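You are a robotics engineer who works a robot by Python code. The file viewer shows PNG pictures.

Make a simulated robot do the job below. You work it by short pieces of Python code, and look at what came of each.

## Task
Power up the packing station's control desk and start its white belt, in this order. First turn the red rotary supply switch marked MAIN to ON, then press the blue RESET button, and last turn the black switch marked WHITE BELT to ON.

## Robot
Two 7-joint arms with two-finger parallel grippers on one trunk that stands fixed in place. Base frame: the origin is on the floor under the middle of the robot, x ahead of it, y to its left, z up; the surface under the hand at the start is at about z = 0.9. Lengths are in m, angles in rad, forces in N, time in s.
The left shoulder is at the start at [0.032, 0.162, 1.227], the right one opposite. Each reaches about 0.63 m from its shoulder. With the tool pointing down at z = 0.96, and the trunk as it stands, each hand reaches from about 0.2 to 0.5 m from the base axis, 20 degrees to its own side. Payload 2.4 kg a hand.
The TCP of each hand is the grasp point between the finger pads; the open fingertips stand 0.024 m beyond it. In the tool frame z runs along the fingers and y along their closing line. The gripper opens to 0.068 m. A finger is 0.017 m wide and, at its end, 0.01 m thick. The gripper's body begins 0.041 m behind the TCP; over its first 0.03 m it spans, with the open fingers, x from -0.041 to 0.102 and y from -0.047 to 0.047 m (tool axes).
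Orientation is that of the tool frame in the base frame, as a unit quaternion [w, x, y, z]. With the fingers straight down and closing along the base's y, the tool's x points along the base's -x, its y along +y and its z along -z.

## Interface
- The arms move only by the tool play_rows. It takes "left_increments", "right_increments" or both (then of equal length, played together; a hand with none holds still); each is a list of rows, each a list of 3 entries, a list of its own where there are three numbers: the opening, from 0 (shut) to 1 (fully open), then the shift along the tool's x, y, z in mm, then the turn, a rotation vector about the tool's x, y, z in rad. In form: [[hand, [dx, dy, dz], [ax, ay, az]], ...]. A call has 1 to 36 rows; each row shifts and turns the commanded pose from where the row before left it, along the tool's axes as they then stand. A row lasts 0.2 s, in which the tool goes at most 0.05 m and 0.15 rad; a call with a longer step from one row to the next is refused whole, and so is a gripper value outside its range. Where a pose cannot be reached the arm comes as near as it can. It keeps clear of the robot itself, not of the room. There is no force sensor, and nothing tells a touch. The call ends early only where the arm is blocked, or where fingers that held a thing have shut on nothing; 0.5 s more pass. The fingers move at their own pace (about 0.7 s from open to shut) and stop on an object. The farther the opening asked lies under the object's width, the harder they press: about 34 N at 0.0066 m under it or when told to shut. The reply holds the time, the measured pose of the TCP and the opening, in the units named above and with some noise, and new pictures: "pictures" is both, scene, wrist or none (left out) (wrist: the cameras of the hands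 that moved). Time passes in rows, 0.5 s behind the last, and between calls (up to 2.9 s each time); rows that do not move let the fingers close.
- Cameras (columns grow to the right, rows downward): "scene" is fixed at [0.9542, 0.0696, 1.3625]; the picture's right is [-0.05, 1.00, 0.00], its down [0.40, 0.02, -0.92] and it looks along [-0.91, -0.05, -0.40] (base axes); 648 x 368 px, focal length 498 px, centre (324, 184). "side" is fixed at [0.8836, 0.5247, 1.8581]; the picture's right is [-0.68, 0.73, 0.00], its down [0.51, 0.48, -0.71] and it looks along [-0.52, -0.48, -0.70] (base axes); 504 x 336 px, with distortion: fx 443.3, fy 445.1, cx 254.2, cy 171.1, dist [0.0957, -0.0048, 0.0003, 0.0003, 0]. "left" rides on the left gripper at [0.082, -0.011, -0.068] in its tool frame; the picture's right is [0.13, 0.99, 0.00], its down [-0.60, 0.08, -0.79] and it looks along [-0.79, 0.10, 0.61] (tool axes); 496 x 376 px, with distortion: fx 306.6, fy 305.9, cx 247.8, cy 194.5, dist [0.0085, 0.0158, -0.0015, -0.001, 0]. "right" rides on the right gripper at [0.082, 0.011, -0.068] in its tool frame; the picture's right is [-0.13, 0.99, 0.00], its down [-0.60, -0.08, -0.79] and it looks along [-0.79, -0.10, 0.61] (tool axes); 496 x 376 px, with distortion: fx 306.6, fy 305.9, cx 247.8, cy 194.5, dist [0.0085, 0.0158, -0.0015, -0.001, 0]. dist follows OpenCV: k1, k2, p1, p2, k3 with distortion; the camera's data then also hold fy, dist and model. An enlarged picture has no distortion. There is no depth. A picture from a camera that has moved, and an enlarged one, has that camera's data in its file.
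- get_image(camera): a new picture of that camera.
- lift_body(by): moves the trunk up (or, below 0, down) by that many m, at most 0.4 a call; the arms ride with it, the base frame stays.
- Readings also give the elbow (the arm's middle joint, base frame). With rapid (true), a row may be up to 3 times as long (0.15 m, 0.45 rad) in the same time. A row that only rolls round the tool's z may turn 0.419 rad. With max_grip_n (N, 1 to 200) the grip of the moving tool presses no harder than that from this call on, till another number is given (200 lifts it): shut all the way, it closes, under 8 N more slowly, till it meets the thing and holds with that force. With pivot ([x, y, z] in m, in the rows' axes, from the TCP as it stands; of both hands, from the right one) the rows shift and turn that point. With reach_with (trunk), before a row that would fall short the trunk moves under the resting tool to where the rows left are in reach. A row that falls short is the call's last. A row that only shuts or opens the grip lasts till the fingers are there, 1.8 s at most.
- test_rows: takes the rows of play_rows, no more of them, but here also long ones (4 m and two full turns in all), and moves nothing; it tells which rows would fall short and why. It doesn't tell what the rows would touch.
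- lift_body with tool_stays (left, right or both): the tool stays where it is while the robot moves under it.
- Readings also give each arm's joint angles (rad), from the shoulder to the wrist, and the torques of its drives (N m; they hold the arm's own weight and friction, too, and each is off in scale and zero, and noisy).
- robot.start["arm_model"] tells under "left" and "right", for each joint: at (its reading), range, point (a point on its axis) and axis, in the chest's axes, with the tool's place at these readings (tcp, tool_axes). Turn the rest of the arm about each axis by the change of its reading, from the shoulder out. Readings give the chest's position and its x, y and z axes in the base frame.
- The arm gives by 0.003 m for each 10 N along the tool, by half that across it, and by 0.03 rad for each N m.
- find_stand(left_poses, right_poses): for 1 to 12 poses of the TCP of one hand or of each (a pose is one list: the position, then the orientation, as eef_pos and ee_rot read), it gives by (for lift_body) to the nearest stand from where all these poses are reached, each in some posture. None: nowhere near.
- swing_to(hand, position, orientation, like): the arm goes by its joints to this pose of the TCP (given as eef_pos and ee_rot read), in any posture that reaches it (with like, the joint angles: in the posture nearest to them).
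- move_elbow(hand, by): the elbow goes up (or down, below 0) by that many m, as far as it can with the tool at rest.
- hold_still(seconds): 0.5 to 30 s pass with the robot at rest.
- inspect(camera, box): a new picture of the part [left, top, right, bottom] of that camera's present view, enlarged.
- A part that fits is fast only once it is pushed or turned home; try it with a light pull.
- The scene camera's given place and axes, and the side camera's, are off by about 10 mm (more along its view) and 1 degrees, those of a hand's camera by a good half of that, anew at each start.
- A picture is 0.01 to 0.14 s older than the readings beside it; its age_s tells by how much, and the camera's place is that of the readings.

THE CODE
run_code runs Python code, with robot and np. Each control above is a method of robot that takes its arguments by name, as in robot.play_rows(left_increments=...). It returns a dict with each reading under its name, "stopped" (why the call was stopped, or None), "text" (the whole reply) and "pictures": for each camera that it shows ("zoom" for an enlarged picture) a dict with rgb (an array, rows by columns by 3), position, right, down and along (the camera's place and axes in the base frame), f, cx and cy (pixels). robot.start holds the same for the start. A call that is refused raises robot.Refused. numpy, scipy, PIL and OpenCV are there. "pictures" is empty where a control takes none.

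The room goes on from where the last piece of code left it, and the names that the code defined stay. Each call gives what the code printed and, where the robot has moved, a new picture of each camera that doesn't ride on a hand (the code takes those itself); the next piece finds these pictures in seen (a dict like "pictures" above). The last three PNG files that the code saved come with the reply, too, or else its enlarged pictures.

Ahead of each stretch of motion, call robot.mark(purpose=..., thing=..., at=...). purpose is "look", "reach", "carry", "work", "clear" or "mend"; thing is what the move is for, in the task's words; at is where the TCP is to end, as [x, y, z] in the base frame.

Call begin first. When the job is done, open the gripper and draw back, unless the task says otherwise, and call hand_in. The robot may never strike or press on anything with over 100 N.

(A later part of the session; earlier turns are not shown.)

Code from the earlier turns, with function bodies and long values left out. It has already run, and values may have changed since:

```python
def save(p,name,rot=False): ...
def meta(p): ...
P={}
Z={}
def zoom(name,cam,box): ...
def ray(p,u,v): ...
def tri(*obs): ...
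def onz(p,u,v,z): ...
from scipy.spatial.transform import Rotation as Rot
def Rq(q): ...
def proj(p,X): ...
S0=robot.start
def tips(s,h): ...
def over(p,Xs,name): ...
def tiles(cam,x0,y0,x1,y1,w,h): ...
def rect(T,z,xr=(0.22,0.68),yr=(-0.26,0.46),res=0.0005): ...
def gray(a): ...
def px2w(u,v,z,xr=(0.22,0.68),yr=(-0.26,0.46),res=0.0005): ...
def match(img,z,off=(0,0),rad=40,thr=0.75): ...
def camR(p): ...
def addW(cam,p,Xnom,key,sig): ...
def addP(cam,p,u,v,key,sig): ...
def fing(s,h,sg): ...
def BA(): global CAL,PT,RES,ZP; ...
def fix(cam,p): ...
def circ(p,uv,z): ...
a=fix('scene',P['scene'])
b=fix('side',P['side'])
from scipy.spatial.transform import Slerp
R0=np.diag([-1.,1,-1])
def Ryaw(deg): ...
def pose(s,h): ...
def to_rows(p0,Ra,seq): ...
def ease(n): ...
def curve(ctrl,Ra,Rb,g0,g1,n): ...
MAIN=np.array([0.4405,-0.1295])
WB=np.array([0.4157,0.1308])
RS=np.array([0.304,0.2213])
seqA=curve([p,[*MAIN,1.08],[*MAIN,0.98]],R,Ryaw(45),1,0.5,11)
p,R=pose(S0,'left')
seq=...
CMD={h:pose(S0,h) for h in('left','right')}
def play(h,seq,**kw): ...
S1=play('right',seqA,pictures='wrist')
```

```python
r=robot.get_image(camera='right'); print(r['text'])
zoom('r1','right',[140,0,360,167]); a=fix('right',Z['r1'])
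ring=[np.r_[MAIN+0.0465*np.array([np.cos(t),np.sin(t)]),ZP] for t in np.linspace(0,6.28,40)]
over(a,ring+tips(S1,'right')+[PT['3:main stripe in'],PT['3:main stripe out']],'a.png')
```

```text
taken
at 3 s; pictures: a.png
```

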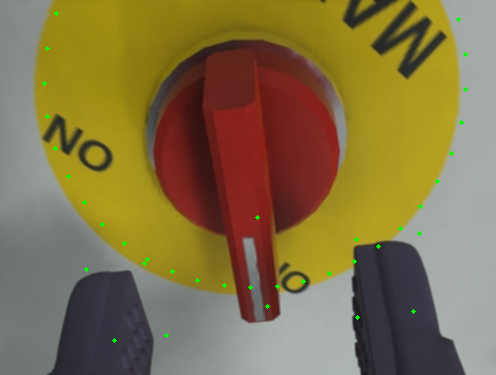

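```python
CMD['right']=(np.array(S1['right_eef_pos']),Ryaw(45))
pg=np.array([*MAIN,0.9385])
seq=curve([CMD['right'][0],pg],Ryaw(45),Ryaw(45),.5,.5,4)+[(0,pg,Ryaw(45))]
S2=play('right',seq,pictures='wrist',max_grip_n=30)
save(S2['pictures']['right'],'a.png')
zoom('sc1','scene',[110,276,272,368]); save(Z['sc1'],'b.png')
```

```text
clock: 5.5
left_eef_pos: [0.3364, 0.2476, 1.1972]
left_ee_rot: [0.0, 0.0, 1.0, 0.0]
left_width: 0.0681
left_joint angles: [1.852, 1.059, -1.299, 1.73, 1.775, -2.016, 0.733]
left_joint torques: [7.16, -0.69, 3.93, -0.18, 0.02, 0.07, 0.02]
left_elbow: [0.1674, 0.3574, 1.2653]
right_eef_pos: [0.4407, -0.1301, 0.938]
right_ee_rot: [0.0, -0.383, 0.924, 0.001]
right_width: 0.009
right_joint angles: [1.456, 0.435, -1.824, 1.093, 1.583, -1.213, -0.112]
right_joint torques: [8.39, -1.03, 2.61, 1.08, 0.54, -0.51, 0.04]
right_elbow: [0.2564, -0.2403, 1.1827]
right joints allow a turn about the tool's z of: [3.142, -2.793]
trunk travel left (down, up): [-0.44, 0.41]
chest position: [0.0195, -0.0002, 1.2266]
chest axes: [[0.9986, -0.0001, -0.0536], [0.0, 1.0, -0.0006], [0.0536, 0.0006, 0.9986]]
yaw/tilt [45.0282  0.0439  0.1058]
at 6 s; pictures: scene, side, a.png, b.png
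```

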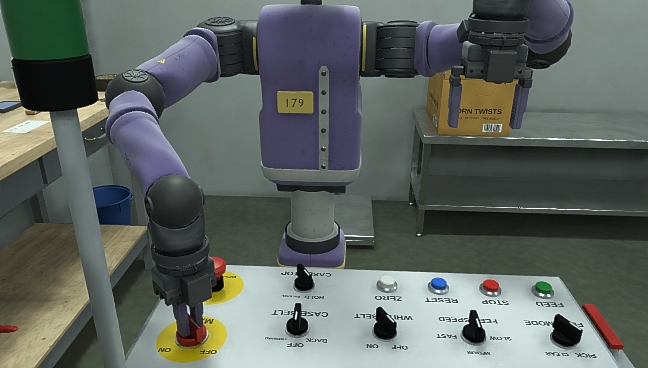

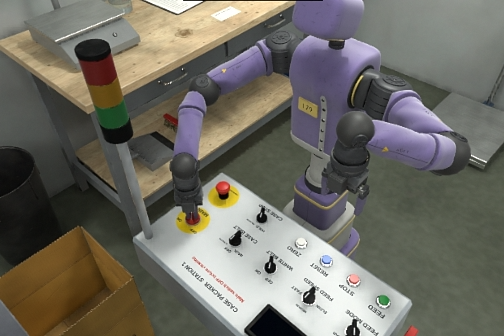

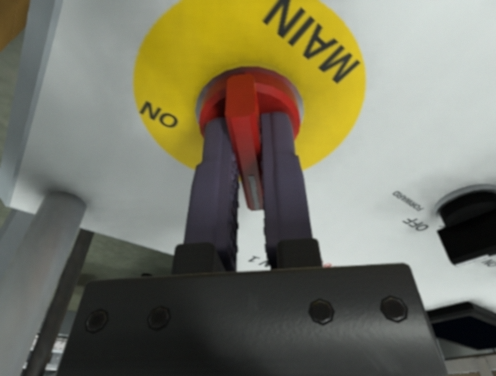

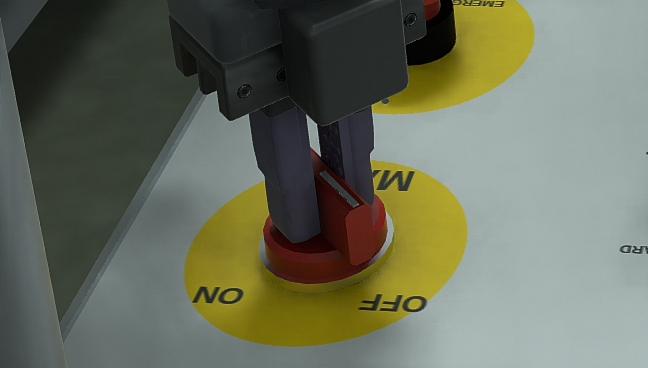

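```python
robot.mark(purpose='work',thing='red rotary supply switch marked MAIN',at=pg.tolist())
S3=play('right',curve([pg,pg],Ryaw(45),Ryaw(-45),0,0,10),pictures='wrist')
save(S3['pictures']['right'],'a.png')
zoom('sc1','scene',[110,276,272,368]); save(Z['sc1'],'b.png')
```

```text
clock: 7.8
left_eef_pos: [0.3364, 0.2478, 1.1967]
left_ee_rot: [0.0, 0.0, 1.0, 0.0]
left_width: 0.0681
left_joint angles: [1.85, 1.056, -1.299, 1.726, 1.772, -2.014, 0.731]
left_joint torques: [6.6, -0.84, 3.94, -0.18, 0.01, 0.07, 0.04]
left_elbow: [0.1674, 0.3574, 1.2653]
right_eef_pos: [0.4407, -0.1293, 0.9373]
right_ee_rot: [-0.001, 0.382, 0.924, 0.0]
right_width: 0.009
right_joint angles: [1.461, 0.428, -1.84, 1.08, 1.599, -1.204, 1.452]
right_joint torques: [9.39, 0.27, 3.04, -0.25, -0.06, -0.17, -0.02]
right_elbow: [0.2556, -0.2386, 1.1857]
right joints allow a turn about the tool's z of: [1.571, -4.363]
trunk travel left (down, up): [-0.44, 0.41]
chest position: [0.0178, 0.0011, 1.2266]
chest axes: [[0.9986, 0.0, -0.0528], [0.0, 1.0, -0.0011], [0.0528, 0.0011, 0.9986]]
yaw/tilt [-44.9224   0.1059   0.0438]
at 8 s; pictures: scene, side, a.png, b.png
```

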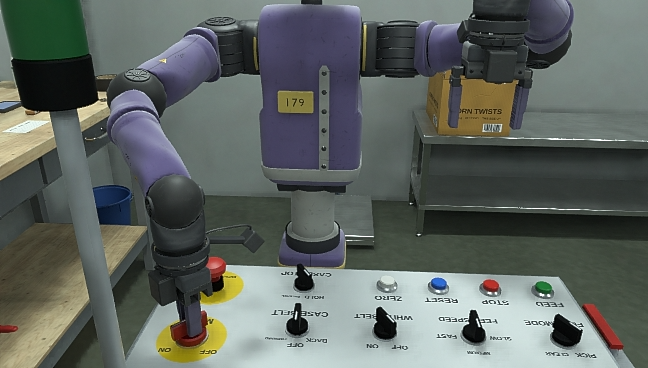

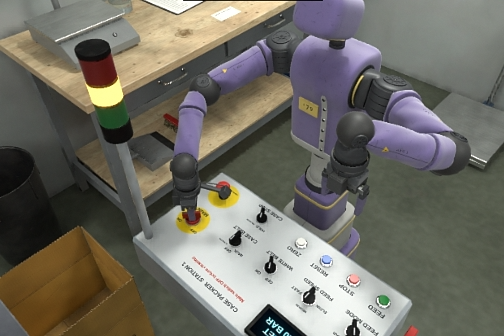

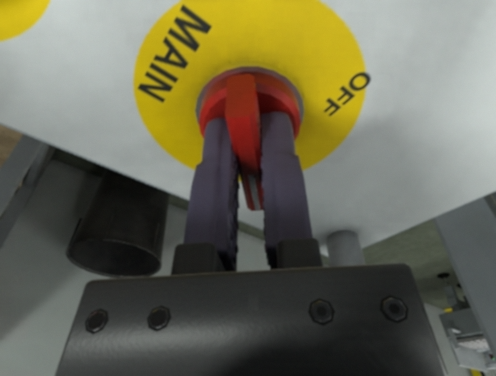

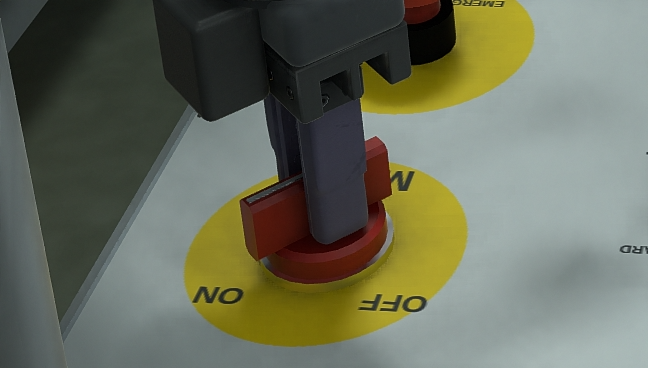

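```python
pe=np.array([0.40,-0.15,1.06])
robot.mark(purpose='clear',thing='red rotary supply switch marked MAIN',at=pe.tolist())
seq=[(0.5,pg,Ryaw(-45))]+curve([pg,[*MAIN,1.0],[*MAIN,1.03],pe],Ryaw(-45),Ryaw(-45),.5,1,6)
S4=play('right',seq)
r=robot.get_image(camera='left'); save(r['pictures']['left'],'a.png',rot=True)
zoom('sc1','scene',[110,276,272,368]); save(Z['sc1'],'b.png')
```

```text
clock: 10.2
left_eef_pos: [0.3367, 0.2474, 1.1966]
left_ee_rot: [-0.001, 0.0, 1.0, 0.0]
left_width: 0.0681
left_joint angles: [1.847, 1.056, -1.3, 1.728, 1.77, -2.009, 0.731]
left_joint torques: [7.19, -0.52, 3.98, 0.3, 0.08, 0.05, 0.08]
left_elbow: [0.1686, 0.3579, 1.2649]
right_eef_pos: [0.3986, -0.1516, 1.0606]
right_ee_rot: [-0.002, 0.383, 0.924, -0.002]
right_width: 0.0679
right_joint angles: [1.759, 0.71, -1.775, 1.574, 1.677, -1.459, 1.63]
right_joint torques: [8.15, -0.73, 3.59, -0.41, 0.19, -0.18, -0.01]
right_elbow: [0.2303, -0.2995, 1.2507]
right joints allow a turn about the tool's z of: [1.396, -4.538]
trunk travel left (down, up): [-0.44, 0.41]
chest position: [0.0189, 0.0001, 1.2287]
chest axes: [[0.9986, 0.0, -0.0524], [0.0, 1.0, -0.0007], [0.0524, 0.0007, 0.9986]]
yaw/tilt [-45.0279   0.2994  -0.1239]
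at 10 s; pictures: scene, side, a.png, b.png
```

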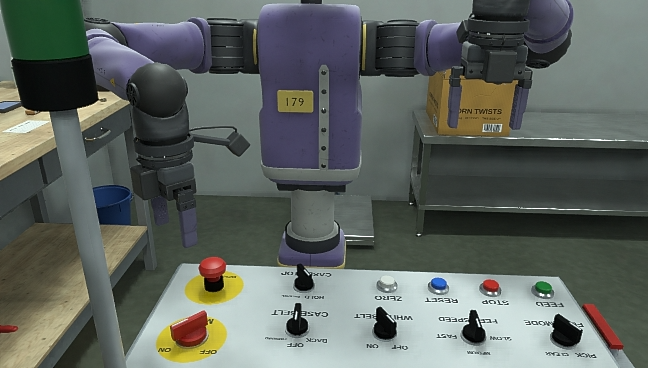

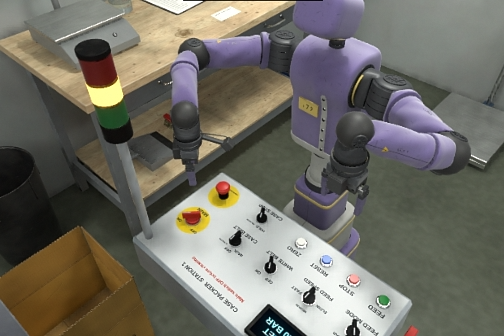

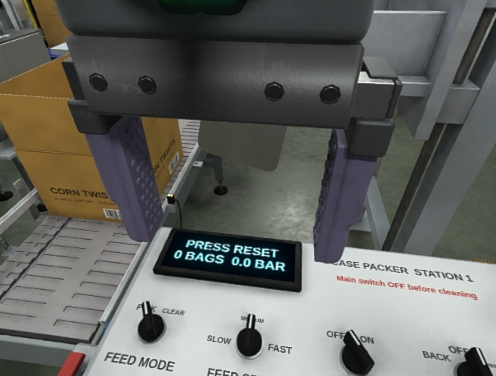

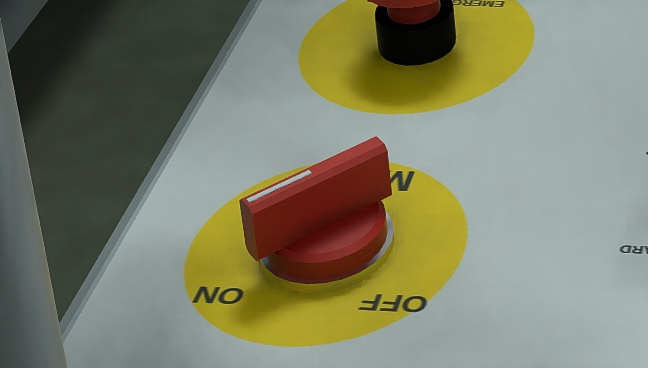

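```python
CMD['left']=(np.array(S4['left_eef_pos']),R0)
robot.mark(purpose='reach',thing='blue RESET button',at=[*RS.tolist(),0.95])
S5=play('left',curve([CMD['left'][0],[*RS,1.04],[*RS,0.95]],R0,R0,1,0,9),pictures='wrist')
save(S5['pictures']['left'],'a.png')
zoom('sc1','scene',[385,240,493,302]); over(fix('scene',Z['sc1']),tips(S5,'left')+[PT['3:reset top']],'b.png')
zoom('si1','side',[285,225,369,281]); over(fix('side',Z['si1']),tips(S5,'left')+[PT['3:reset top']],'c.png')
```

```text
clock: 13.0
left_eef_pos: [0.3036, 0.2208, 0.9508]
left_ee_rot: [-0.001, 0.0, 1.0, 0.001]
left_width: 0.0
left_joint angles: [1.337, 1.138, -1.693, 2.0, 1.295, -1.281, 0.909]
left_joint torques: [6.33, 1.59, 3.95, 0.87, 0.04, 0.05, 0.03]
left_elbow: [0.1526, 0.3689, 1.1878]
right_eef_pos: [0.3984, -0.1517, 1.0604]
right_ee_rot: [-0.002, 0.383, 0.924, -0.002]
right_width: 0.0679
right_joint angles: [1.765, 0.709, -1.773, 1.573, 1.681, -1.464, 1.63]
right_joint torques: [8.46, -0.59, 3.58, -0.12, 0.14, -0.1, 0.01]
right_elbow: [0.2318, -0.2984, 1.2499]
left joints allow a turn about the tool's z of: [3.84, -2.094]
trunk travel left (down, up): [-0.44, 0.41]
chest position: [0.018, 0.0006, 1.2261]
chest axes: [[0.9986, 0.0, -0.0528], [0.0, 1.0, -0.0005], [0.0528, 0.0005, 0.9986]]
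yaw/tilt [-0.0001  0.1146  0.1146]
at 13 s; pictures: scene, side, a.png, b.png, c.png
```

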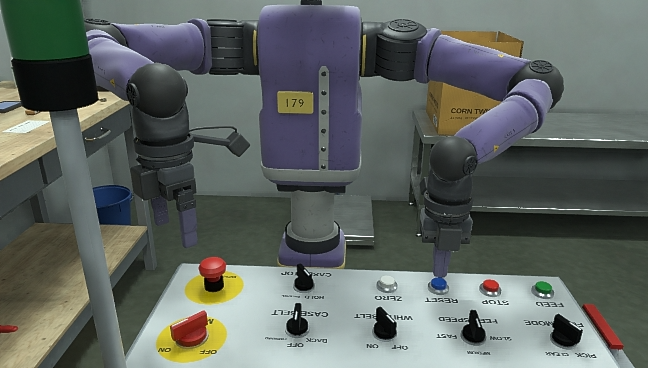

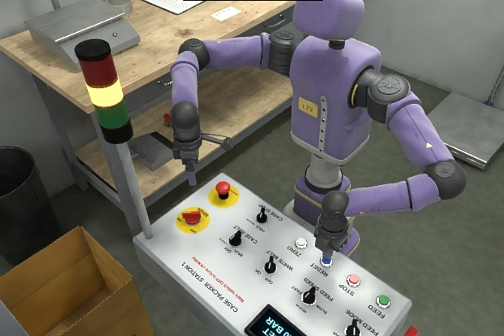

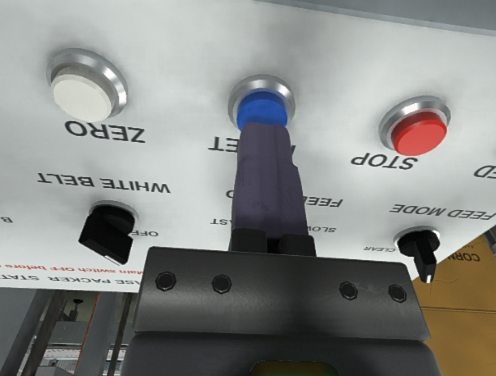

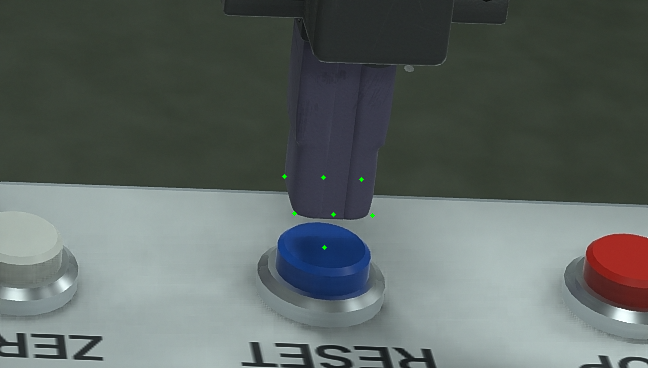

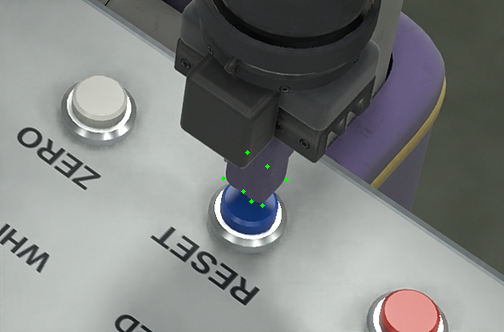

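```python
CMD['left']=(np.array(S5['left_eef_pos']),R0)
pp=np.array([*RS,0.929])
robot.mark(purpose='work',thing='blue RESET button',at=pp.tolist())
S6=play('left',curve([CMD['left'][0],pp],R0,R0,0,0,4),pictures='wrist')
save(S6['pictures']['left'],'a.png')
zoom('sc1','scene',[385,240,493,302]); save(Z['sc1'],'b.png')
zoom('si1','side',[230,280,314,336]); save(Z['si1'],'c.png',rot=True)
```

```text
clock: 14.0
left_eef_pos: [0.3033, 0.2184, 0.9331]
left_ee_rot: [0.0, 0.001, 1.0, 0.001]
left_width: 0.0
left_joint angles: [1.293, 1.115, -1.707, 1.96, 1.257, -1.234, 0.909]
left_joint torques: [2.32, 0.6, 0.83, 0.46, 0.18, 0.02, 0.05]
left_elbow: [0.1513, 0.3653, 1.1792]
right_eef_pos: [0.3993, -0.1512, 1.0608]
right_ee_rot: [-0.002, 0.383, 0.924, -0.002]
right_width: 0.0679
right_joint angles: [1.763, 0.709, -1.773, 1.571, 1.681, -1.464, 1.628]
right_joint torques: [8.17, -0.88, 3.59, -0.42, 0.12, -0.02, -0.03]
right_elbow: [0.2287, -0.2989, 1.2477]
left joints allow a turn about the tool's z of: [3.84, -2.094]
trunk travel left (down, up): [-0.44, 0.41]
chest position: [0.017, -0.0, 1.2265]
chest axes: [[0.9986, 0.0, -0.0522], [0.0, 1.0, 0.0], [0.0522, 0.0, 0.9986]]
yaw/tilt [-0.1146 -0.0001  0.1146]
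at 14 s; pictures: scene, side, a.png, b.png, c.png
```

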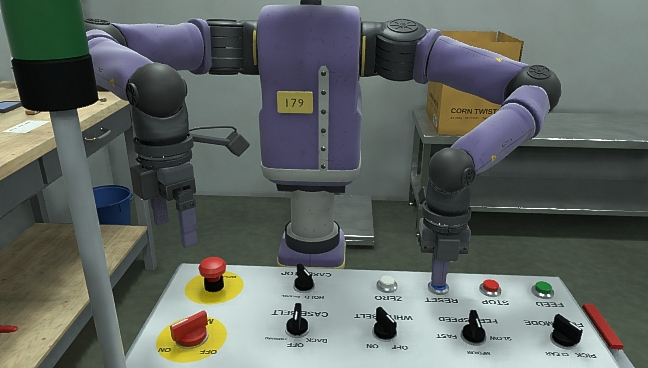

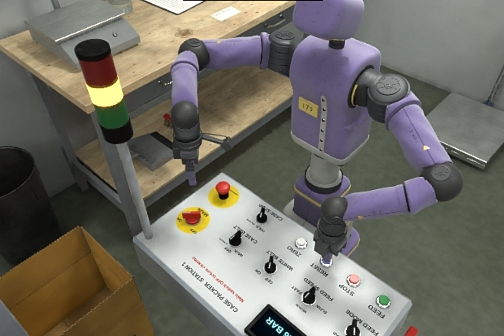

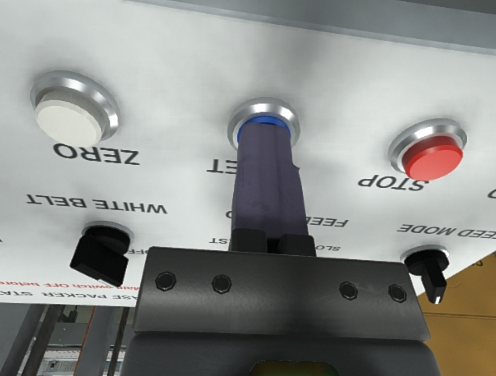

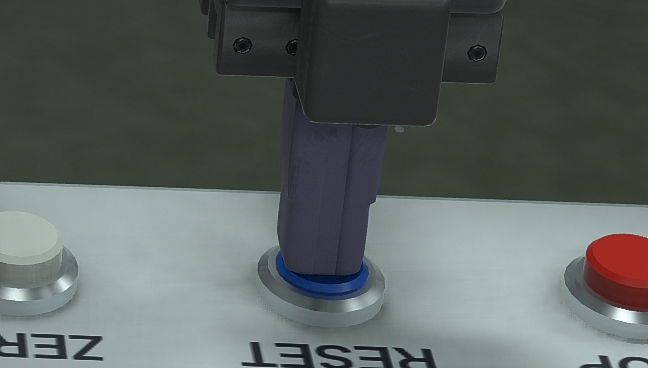

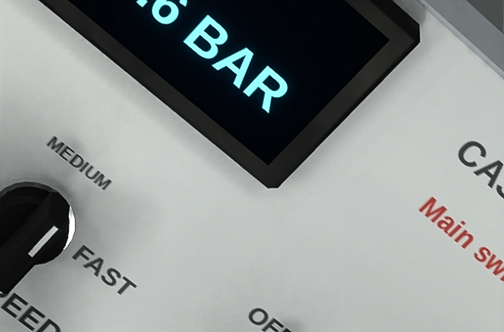

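```python
robot.mark(purpose='reach',thing='black switch marked WHITE BELT',at=[*WB.tolist(),0.938])
ph=np.array([*WB,0.975])
seq=curve([pp,[*RS,1.02],[*WB,1.03],ph],R0,Ryaw(30),0,.5,8)
seq[0]=(0,seq[0][1],R0)
for g,p,R in seq: print(round(g,2),p)
S7=play('left',seq,pictures='wrist')
save(S7['pictures']['left'],'a.png',rot=True)
zoom('sc1','scene',[305,260,467,352]); over(fix('scene',Z['sc1']),tips(S7,'left'),'b.png')
zoom('si1','side',[220,215,328,287]); over(fix('side',Z['si1']),tips(S7,'left'),'c.png')
```

```text
0 [0.3046 0.2208 0.9403]
0.08 [0.3097 0.2166 0.962 ]
0.17 [0.3265 0.203  0.9879]
0.25 [0.35   0.1841 1.0035]
0.33 [0.376  0.1629 1.0088]
0.42 [0.4017 0.1421 1.0018]
0.47 [0.414  0.1322 0.9861]
0.5 [0.4157 0.1308 0.975 ]
clock: 16.7
left_eef_pos: [0.4162, 0.1297, 0.9744]
left_ee_rot: [0.001, -0.258, 0.966, 0.001]
left_width: 0.0322
left_joint angles: [1.419, 0.576, -1.6, 1.389, 1.422, -1.405, 1.349]
left_joint torques: [9.5, 0.85, 3.97, 0.86, 0.06, 0.01, 0.02]
left_elbow: [0.242, 0.2702, 1.186]
right_eef_pos: [0.3997, -0.1514, 1.0605]
right_ee_rot: [-0.002, 0.383, 0.924, -0.002]
right_width: 0.0679
right_joint angles: [1.765, 0.712, -1.773, 1.578, 1.679, -1.464, 1.632]
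right_joint torques: [8.55, -0.69, 3.56, -0.27, 0.15, -0.11, -0.01]
right_elbow: [0.2278, -0.2983, 1.253]
left joints allow a turn about the tool's z of: [4.189, -1.745]
trunk travel left (down, up): [-0.44, 0.41]
chest position: [0.019, 0.0006, 1.2268]
chest axes: [[0.9986, 0.0, -0.0534], [0.0, 1.0, 0.0002], [0.0534, -0.0002, 0.9986]]
yaw/tilt [29.9072 -0.0812  0.1403]
at 17 s; pictures: scene, side, a.png, b.png, c.png
```

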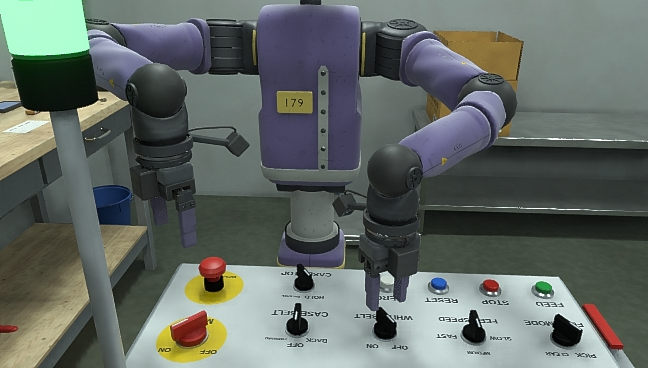

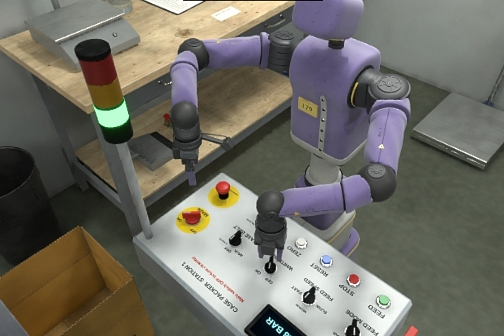

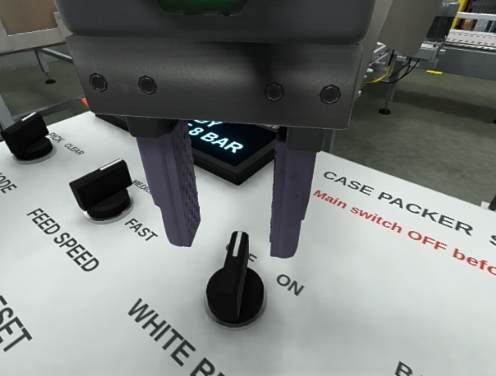

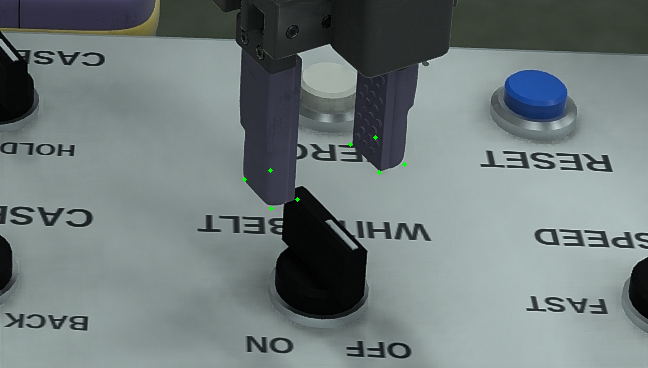

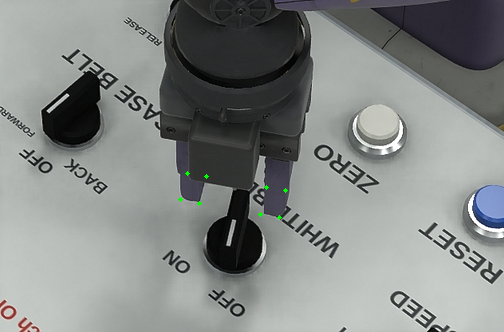

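```python
CMD['left']=(np.array(S7['left_eef_pos']),Ryaw(30))
pw=np.array([*WB,0.938])
S8=play('left',curve([CMD['left'][0],pw],Ryaw(30),Ryaw(30),.5,.5,4)+[(0,pw,Ryaw(30))],pictures='wrist',max_grip_n=30)
save(S8['pictures']['left'],'a.png',rot=True)
zoom('sc1','scene',[305,270,467,362]); save(Z['sc1'],'b.png')
```

```text
clock: 18.8
left_eef_pos: [0.4145, 0.129, 0.9389]
left_ee_rot: [-0.003, -0.257, 0.966, -0.002]
left_width: 0.0088
left_joint angles: [1.339, 0.55, -1.613, 1.319, 1.382, -1.326, 1.318]
left_joint torques: [9.08, 1.16, 3.52, 1.03, -0.06, -0.25, 0.09]
left_elbow: [0.2418, 0.267, 1.1638]
right_eef_pos: [0.3987, -0.1529, 1.0613]
right_ee_rot: [-0.002, 0.383, 0.924, -0.002]
right_width: 0.0679
right_joint angles: [1.765, 0.712, -1.773, 1.581, 1.679, -1.463, 1.634]
right_joint torques: [8.49, -0.76, 3.58, -0.59, 0.13, -0.09, -0.06]
right_elbow: [0.2278, -0.2983, 1.253]
left joints allow a turn about the tool's z of: [4.189, -1.745]
trunk travel left (down, up): [-0.44, 0.41]
chest position: [0.0193, 0.0001, 1.2268]
chest axes: [[0.9986, -0.0001, -0.0536], [0.0001, 1.0, 0.0005], [0.0536, -0.0006, 0.9986]]
yaw/tilt [29.7971  0.2734 -0.31  ]
at 19 s; pictures: scene, side, a.png, b.png
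```

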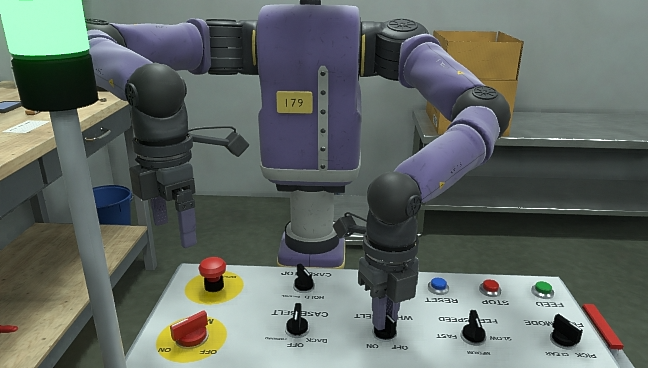

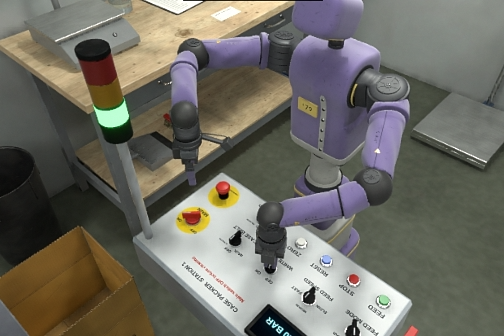

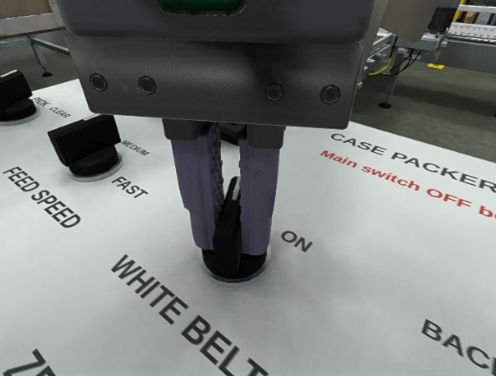

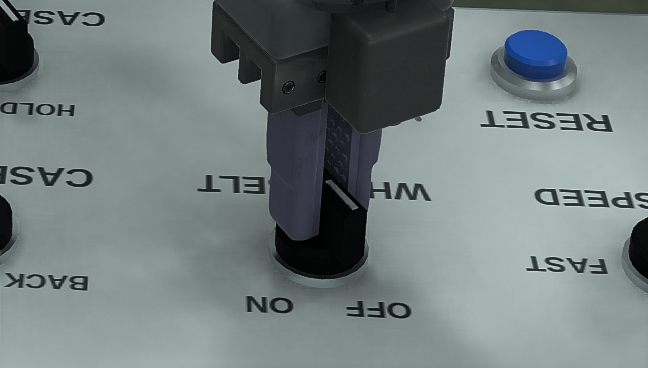

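```python
robot.mark(purpose='work',thing='black switch marked WHITE BELT',at=pw.tolist())
S9=play('left',curve([pw,pw],Ryaw(30),Ryaw(-30),0,0,7),pictures='wrist')
save(S9['pictures']['left'],'a.png',rot=True)
zoom('sc1','scene',[305,270,467,362]); save(Z['sc1'],'b.png')
```

```text
clock: 20.6
left_eef_pos: [0.4148, 0.131, 0.9393]
left_ee_rot: [-0.003, 0.259, 0.966, -0.001]
left_width: 0.0088
left_joint angles: [1.395, 0.543, -1.709, 1.307, 1.445, -1.278, 0.272]
left_joint torques: [8.75, 0.19, 3.7, -0.42, -0.38, 0.05, -0.04]
left_elbow: [0.2442, 0.265, 1.1738]
right_eef_pos: [0.3983, -0.1532, 1.0615]
right_ee_rot: [-0.002, 0.383, 0.924, -0.002]
right_width: 0.0679
right_joint angles: [1.763, 0.71, -1.773, 1.574, 1.679, -1.464, 1.63]
right_joint torques: [8.09, -0.94, 3.62, -0.45, 0.18, -0.08, -0.04]
right_elbow: [0.2281, -0.2973, 1.2467]
left joints allow a turn about the tool's z of: [3.142, -2.793]
trunk travel left (down, up): [-0.44, 0.41]
chest position: [0.018, -0.0006, 1.2276]
chest axes: [[0.9986, 0.0001, -0.0525], [0.0, 1.0, 0.0008], [0.0525, -0.0008, 0.9986]]
yaw/tilt [-30.0178   0.3617  -0.0217]
at 21 s; pictures: scene, side, a.png, b.png
```

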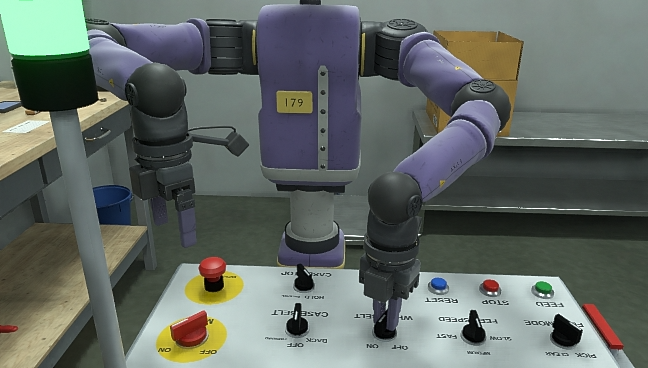

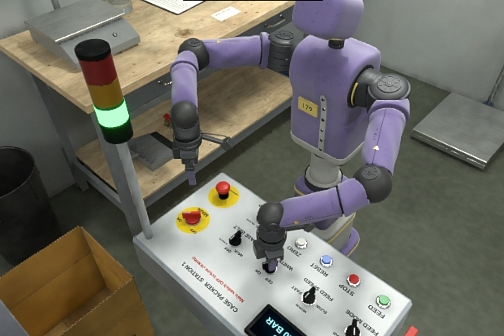

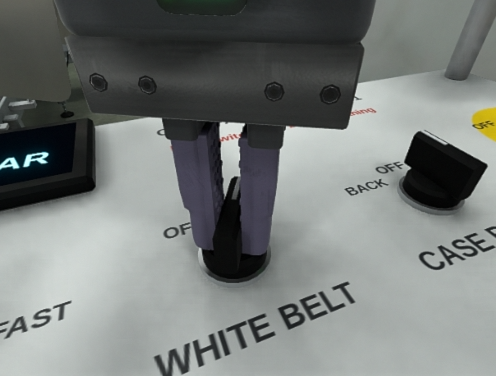

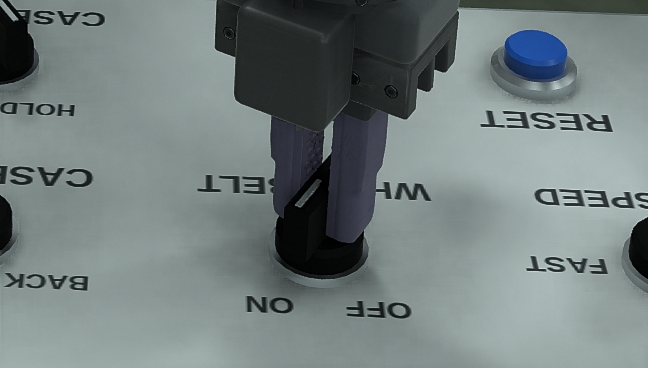

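```python
pe=np.array([0.36,0.21,1.09])
robot.mark(purpose='clear',thing='black switch marked WHITE BELT',at=pe.tolist())
path=curve([pw,[*WB,1.0],[*WB,1.04],pe],Ryaw(-30),Ryaw(-30),.5,1,7)
yaws=[-30,-30,-25,-17,-9,-3,0]
seq=[(0.5,pw,Ryaw(-30))]+[(g,p,Ryaw(y)) for (g,p,_),y in zip(path,yaws)]
S10=play('left',seq,pictures='wrist')
save(S10['pictures']['left'],'a.png',rot=True)
zoom('e1','scene',[130,245,350,368]); save(Z['e1'],'b.png')
zoom('e2','scene',[350,225,602,368]); save(Z['e2'],'c.png')
```

```text
clock: 23.8
left_eef_pos: [0.3592, 0.2098, 1.0917]
left_ee_rot: [-0.001, 0.002, 1.0, -0.001]
left_width: 0.0659
left_joint angles: [1.691, 1.0, -1.527, 1.803, 1.634, -1.66, 0.803]
left_joint torques: [7.51, -0.3, 4.31, 0.03, 0.05, 0.06, 0.03]
left_elbow: [0.1801, 0.3486, 1.2395]
right_eef_pos: [0.3992, -0.1515, 1.0592]
right_ee_rot: [-0.002, 0.383, 0.924, -0.002]
right_width: 0.0679
right_joint angles: [1.763, 0.71, -1.773, 1.574, 1.679, -1.464, 1.63]
right_joint torques: [8.55, -0.58, 3.6, -0.27, 0.15, -0.11, -0.01]
right_elbow: [0.2281, -0.2973, 1.2467]
left joints allow a turn about the tool's z of: [3.665, -2.094]
trunk travel left (down, up): [-0.44, 0.41]
chest position: [0.0188, 0.0015, 1.2269]
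chest axes: [[0.9986, 0.0, -0.053], [0.0, 1.0, -0.0004], [0.053, 0.0004, 0.9986]]
yaw/tilt [-0.2291  0.1148 -0.1144]
at 24 s; pictures: scene, side, a.png, b.png, c.png
```

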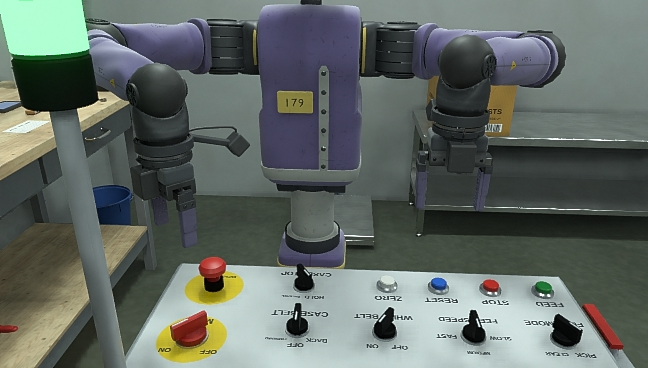

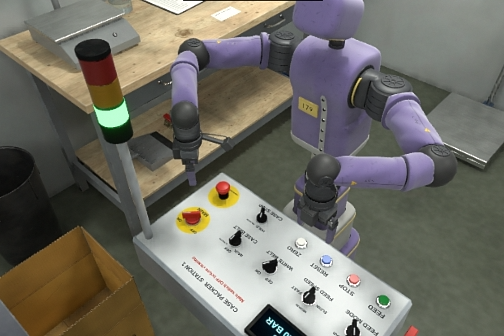

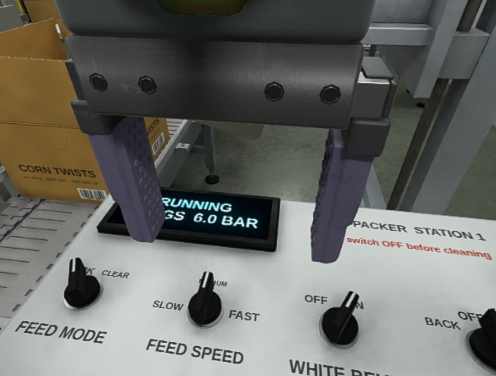

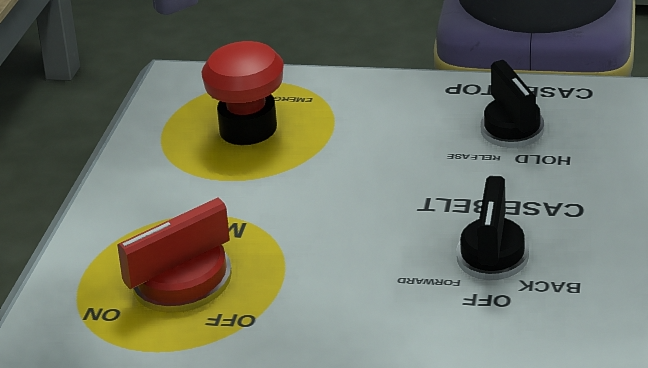

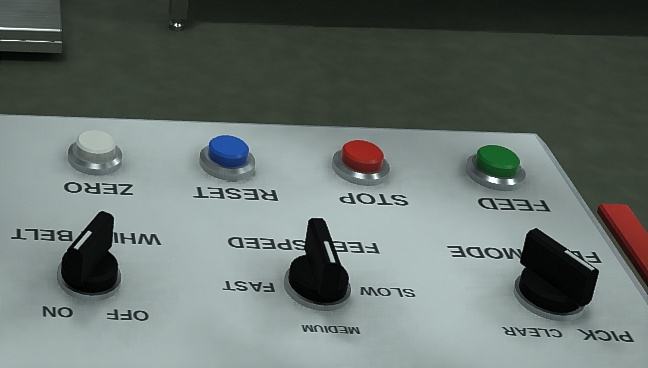

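Request:
hand_in()

```text
Handed in.
```

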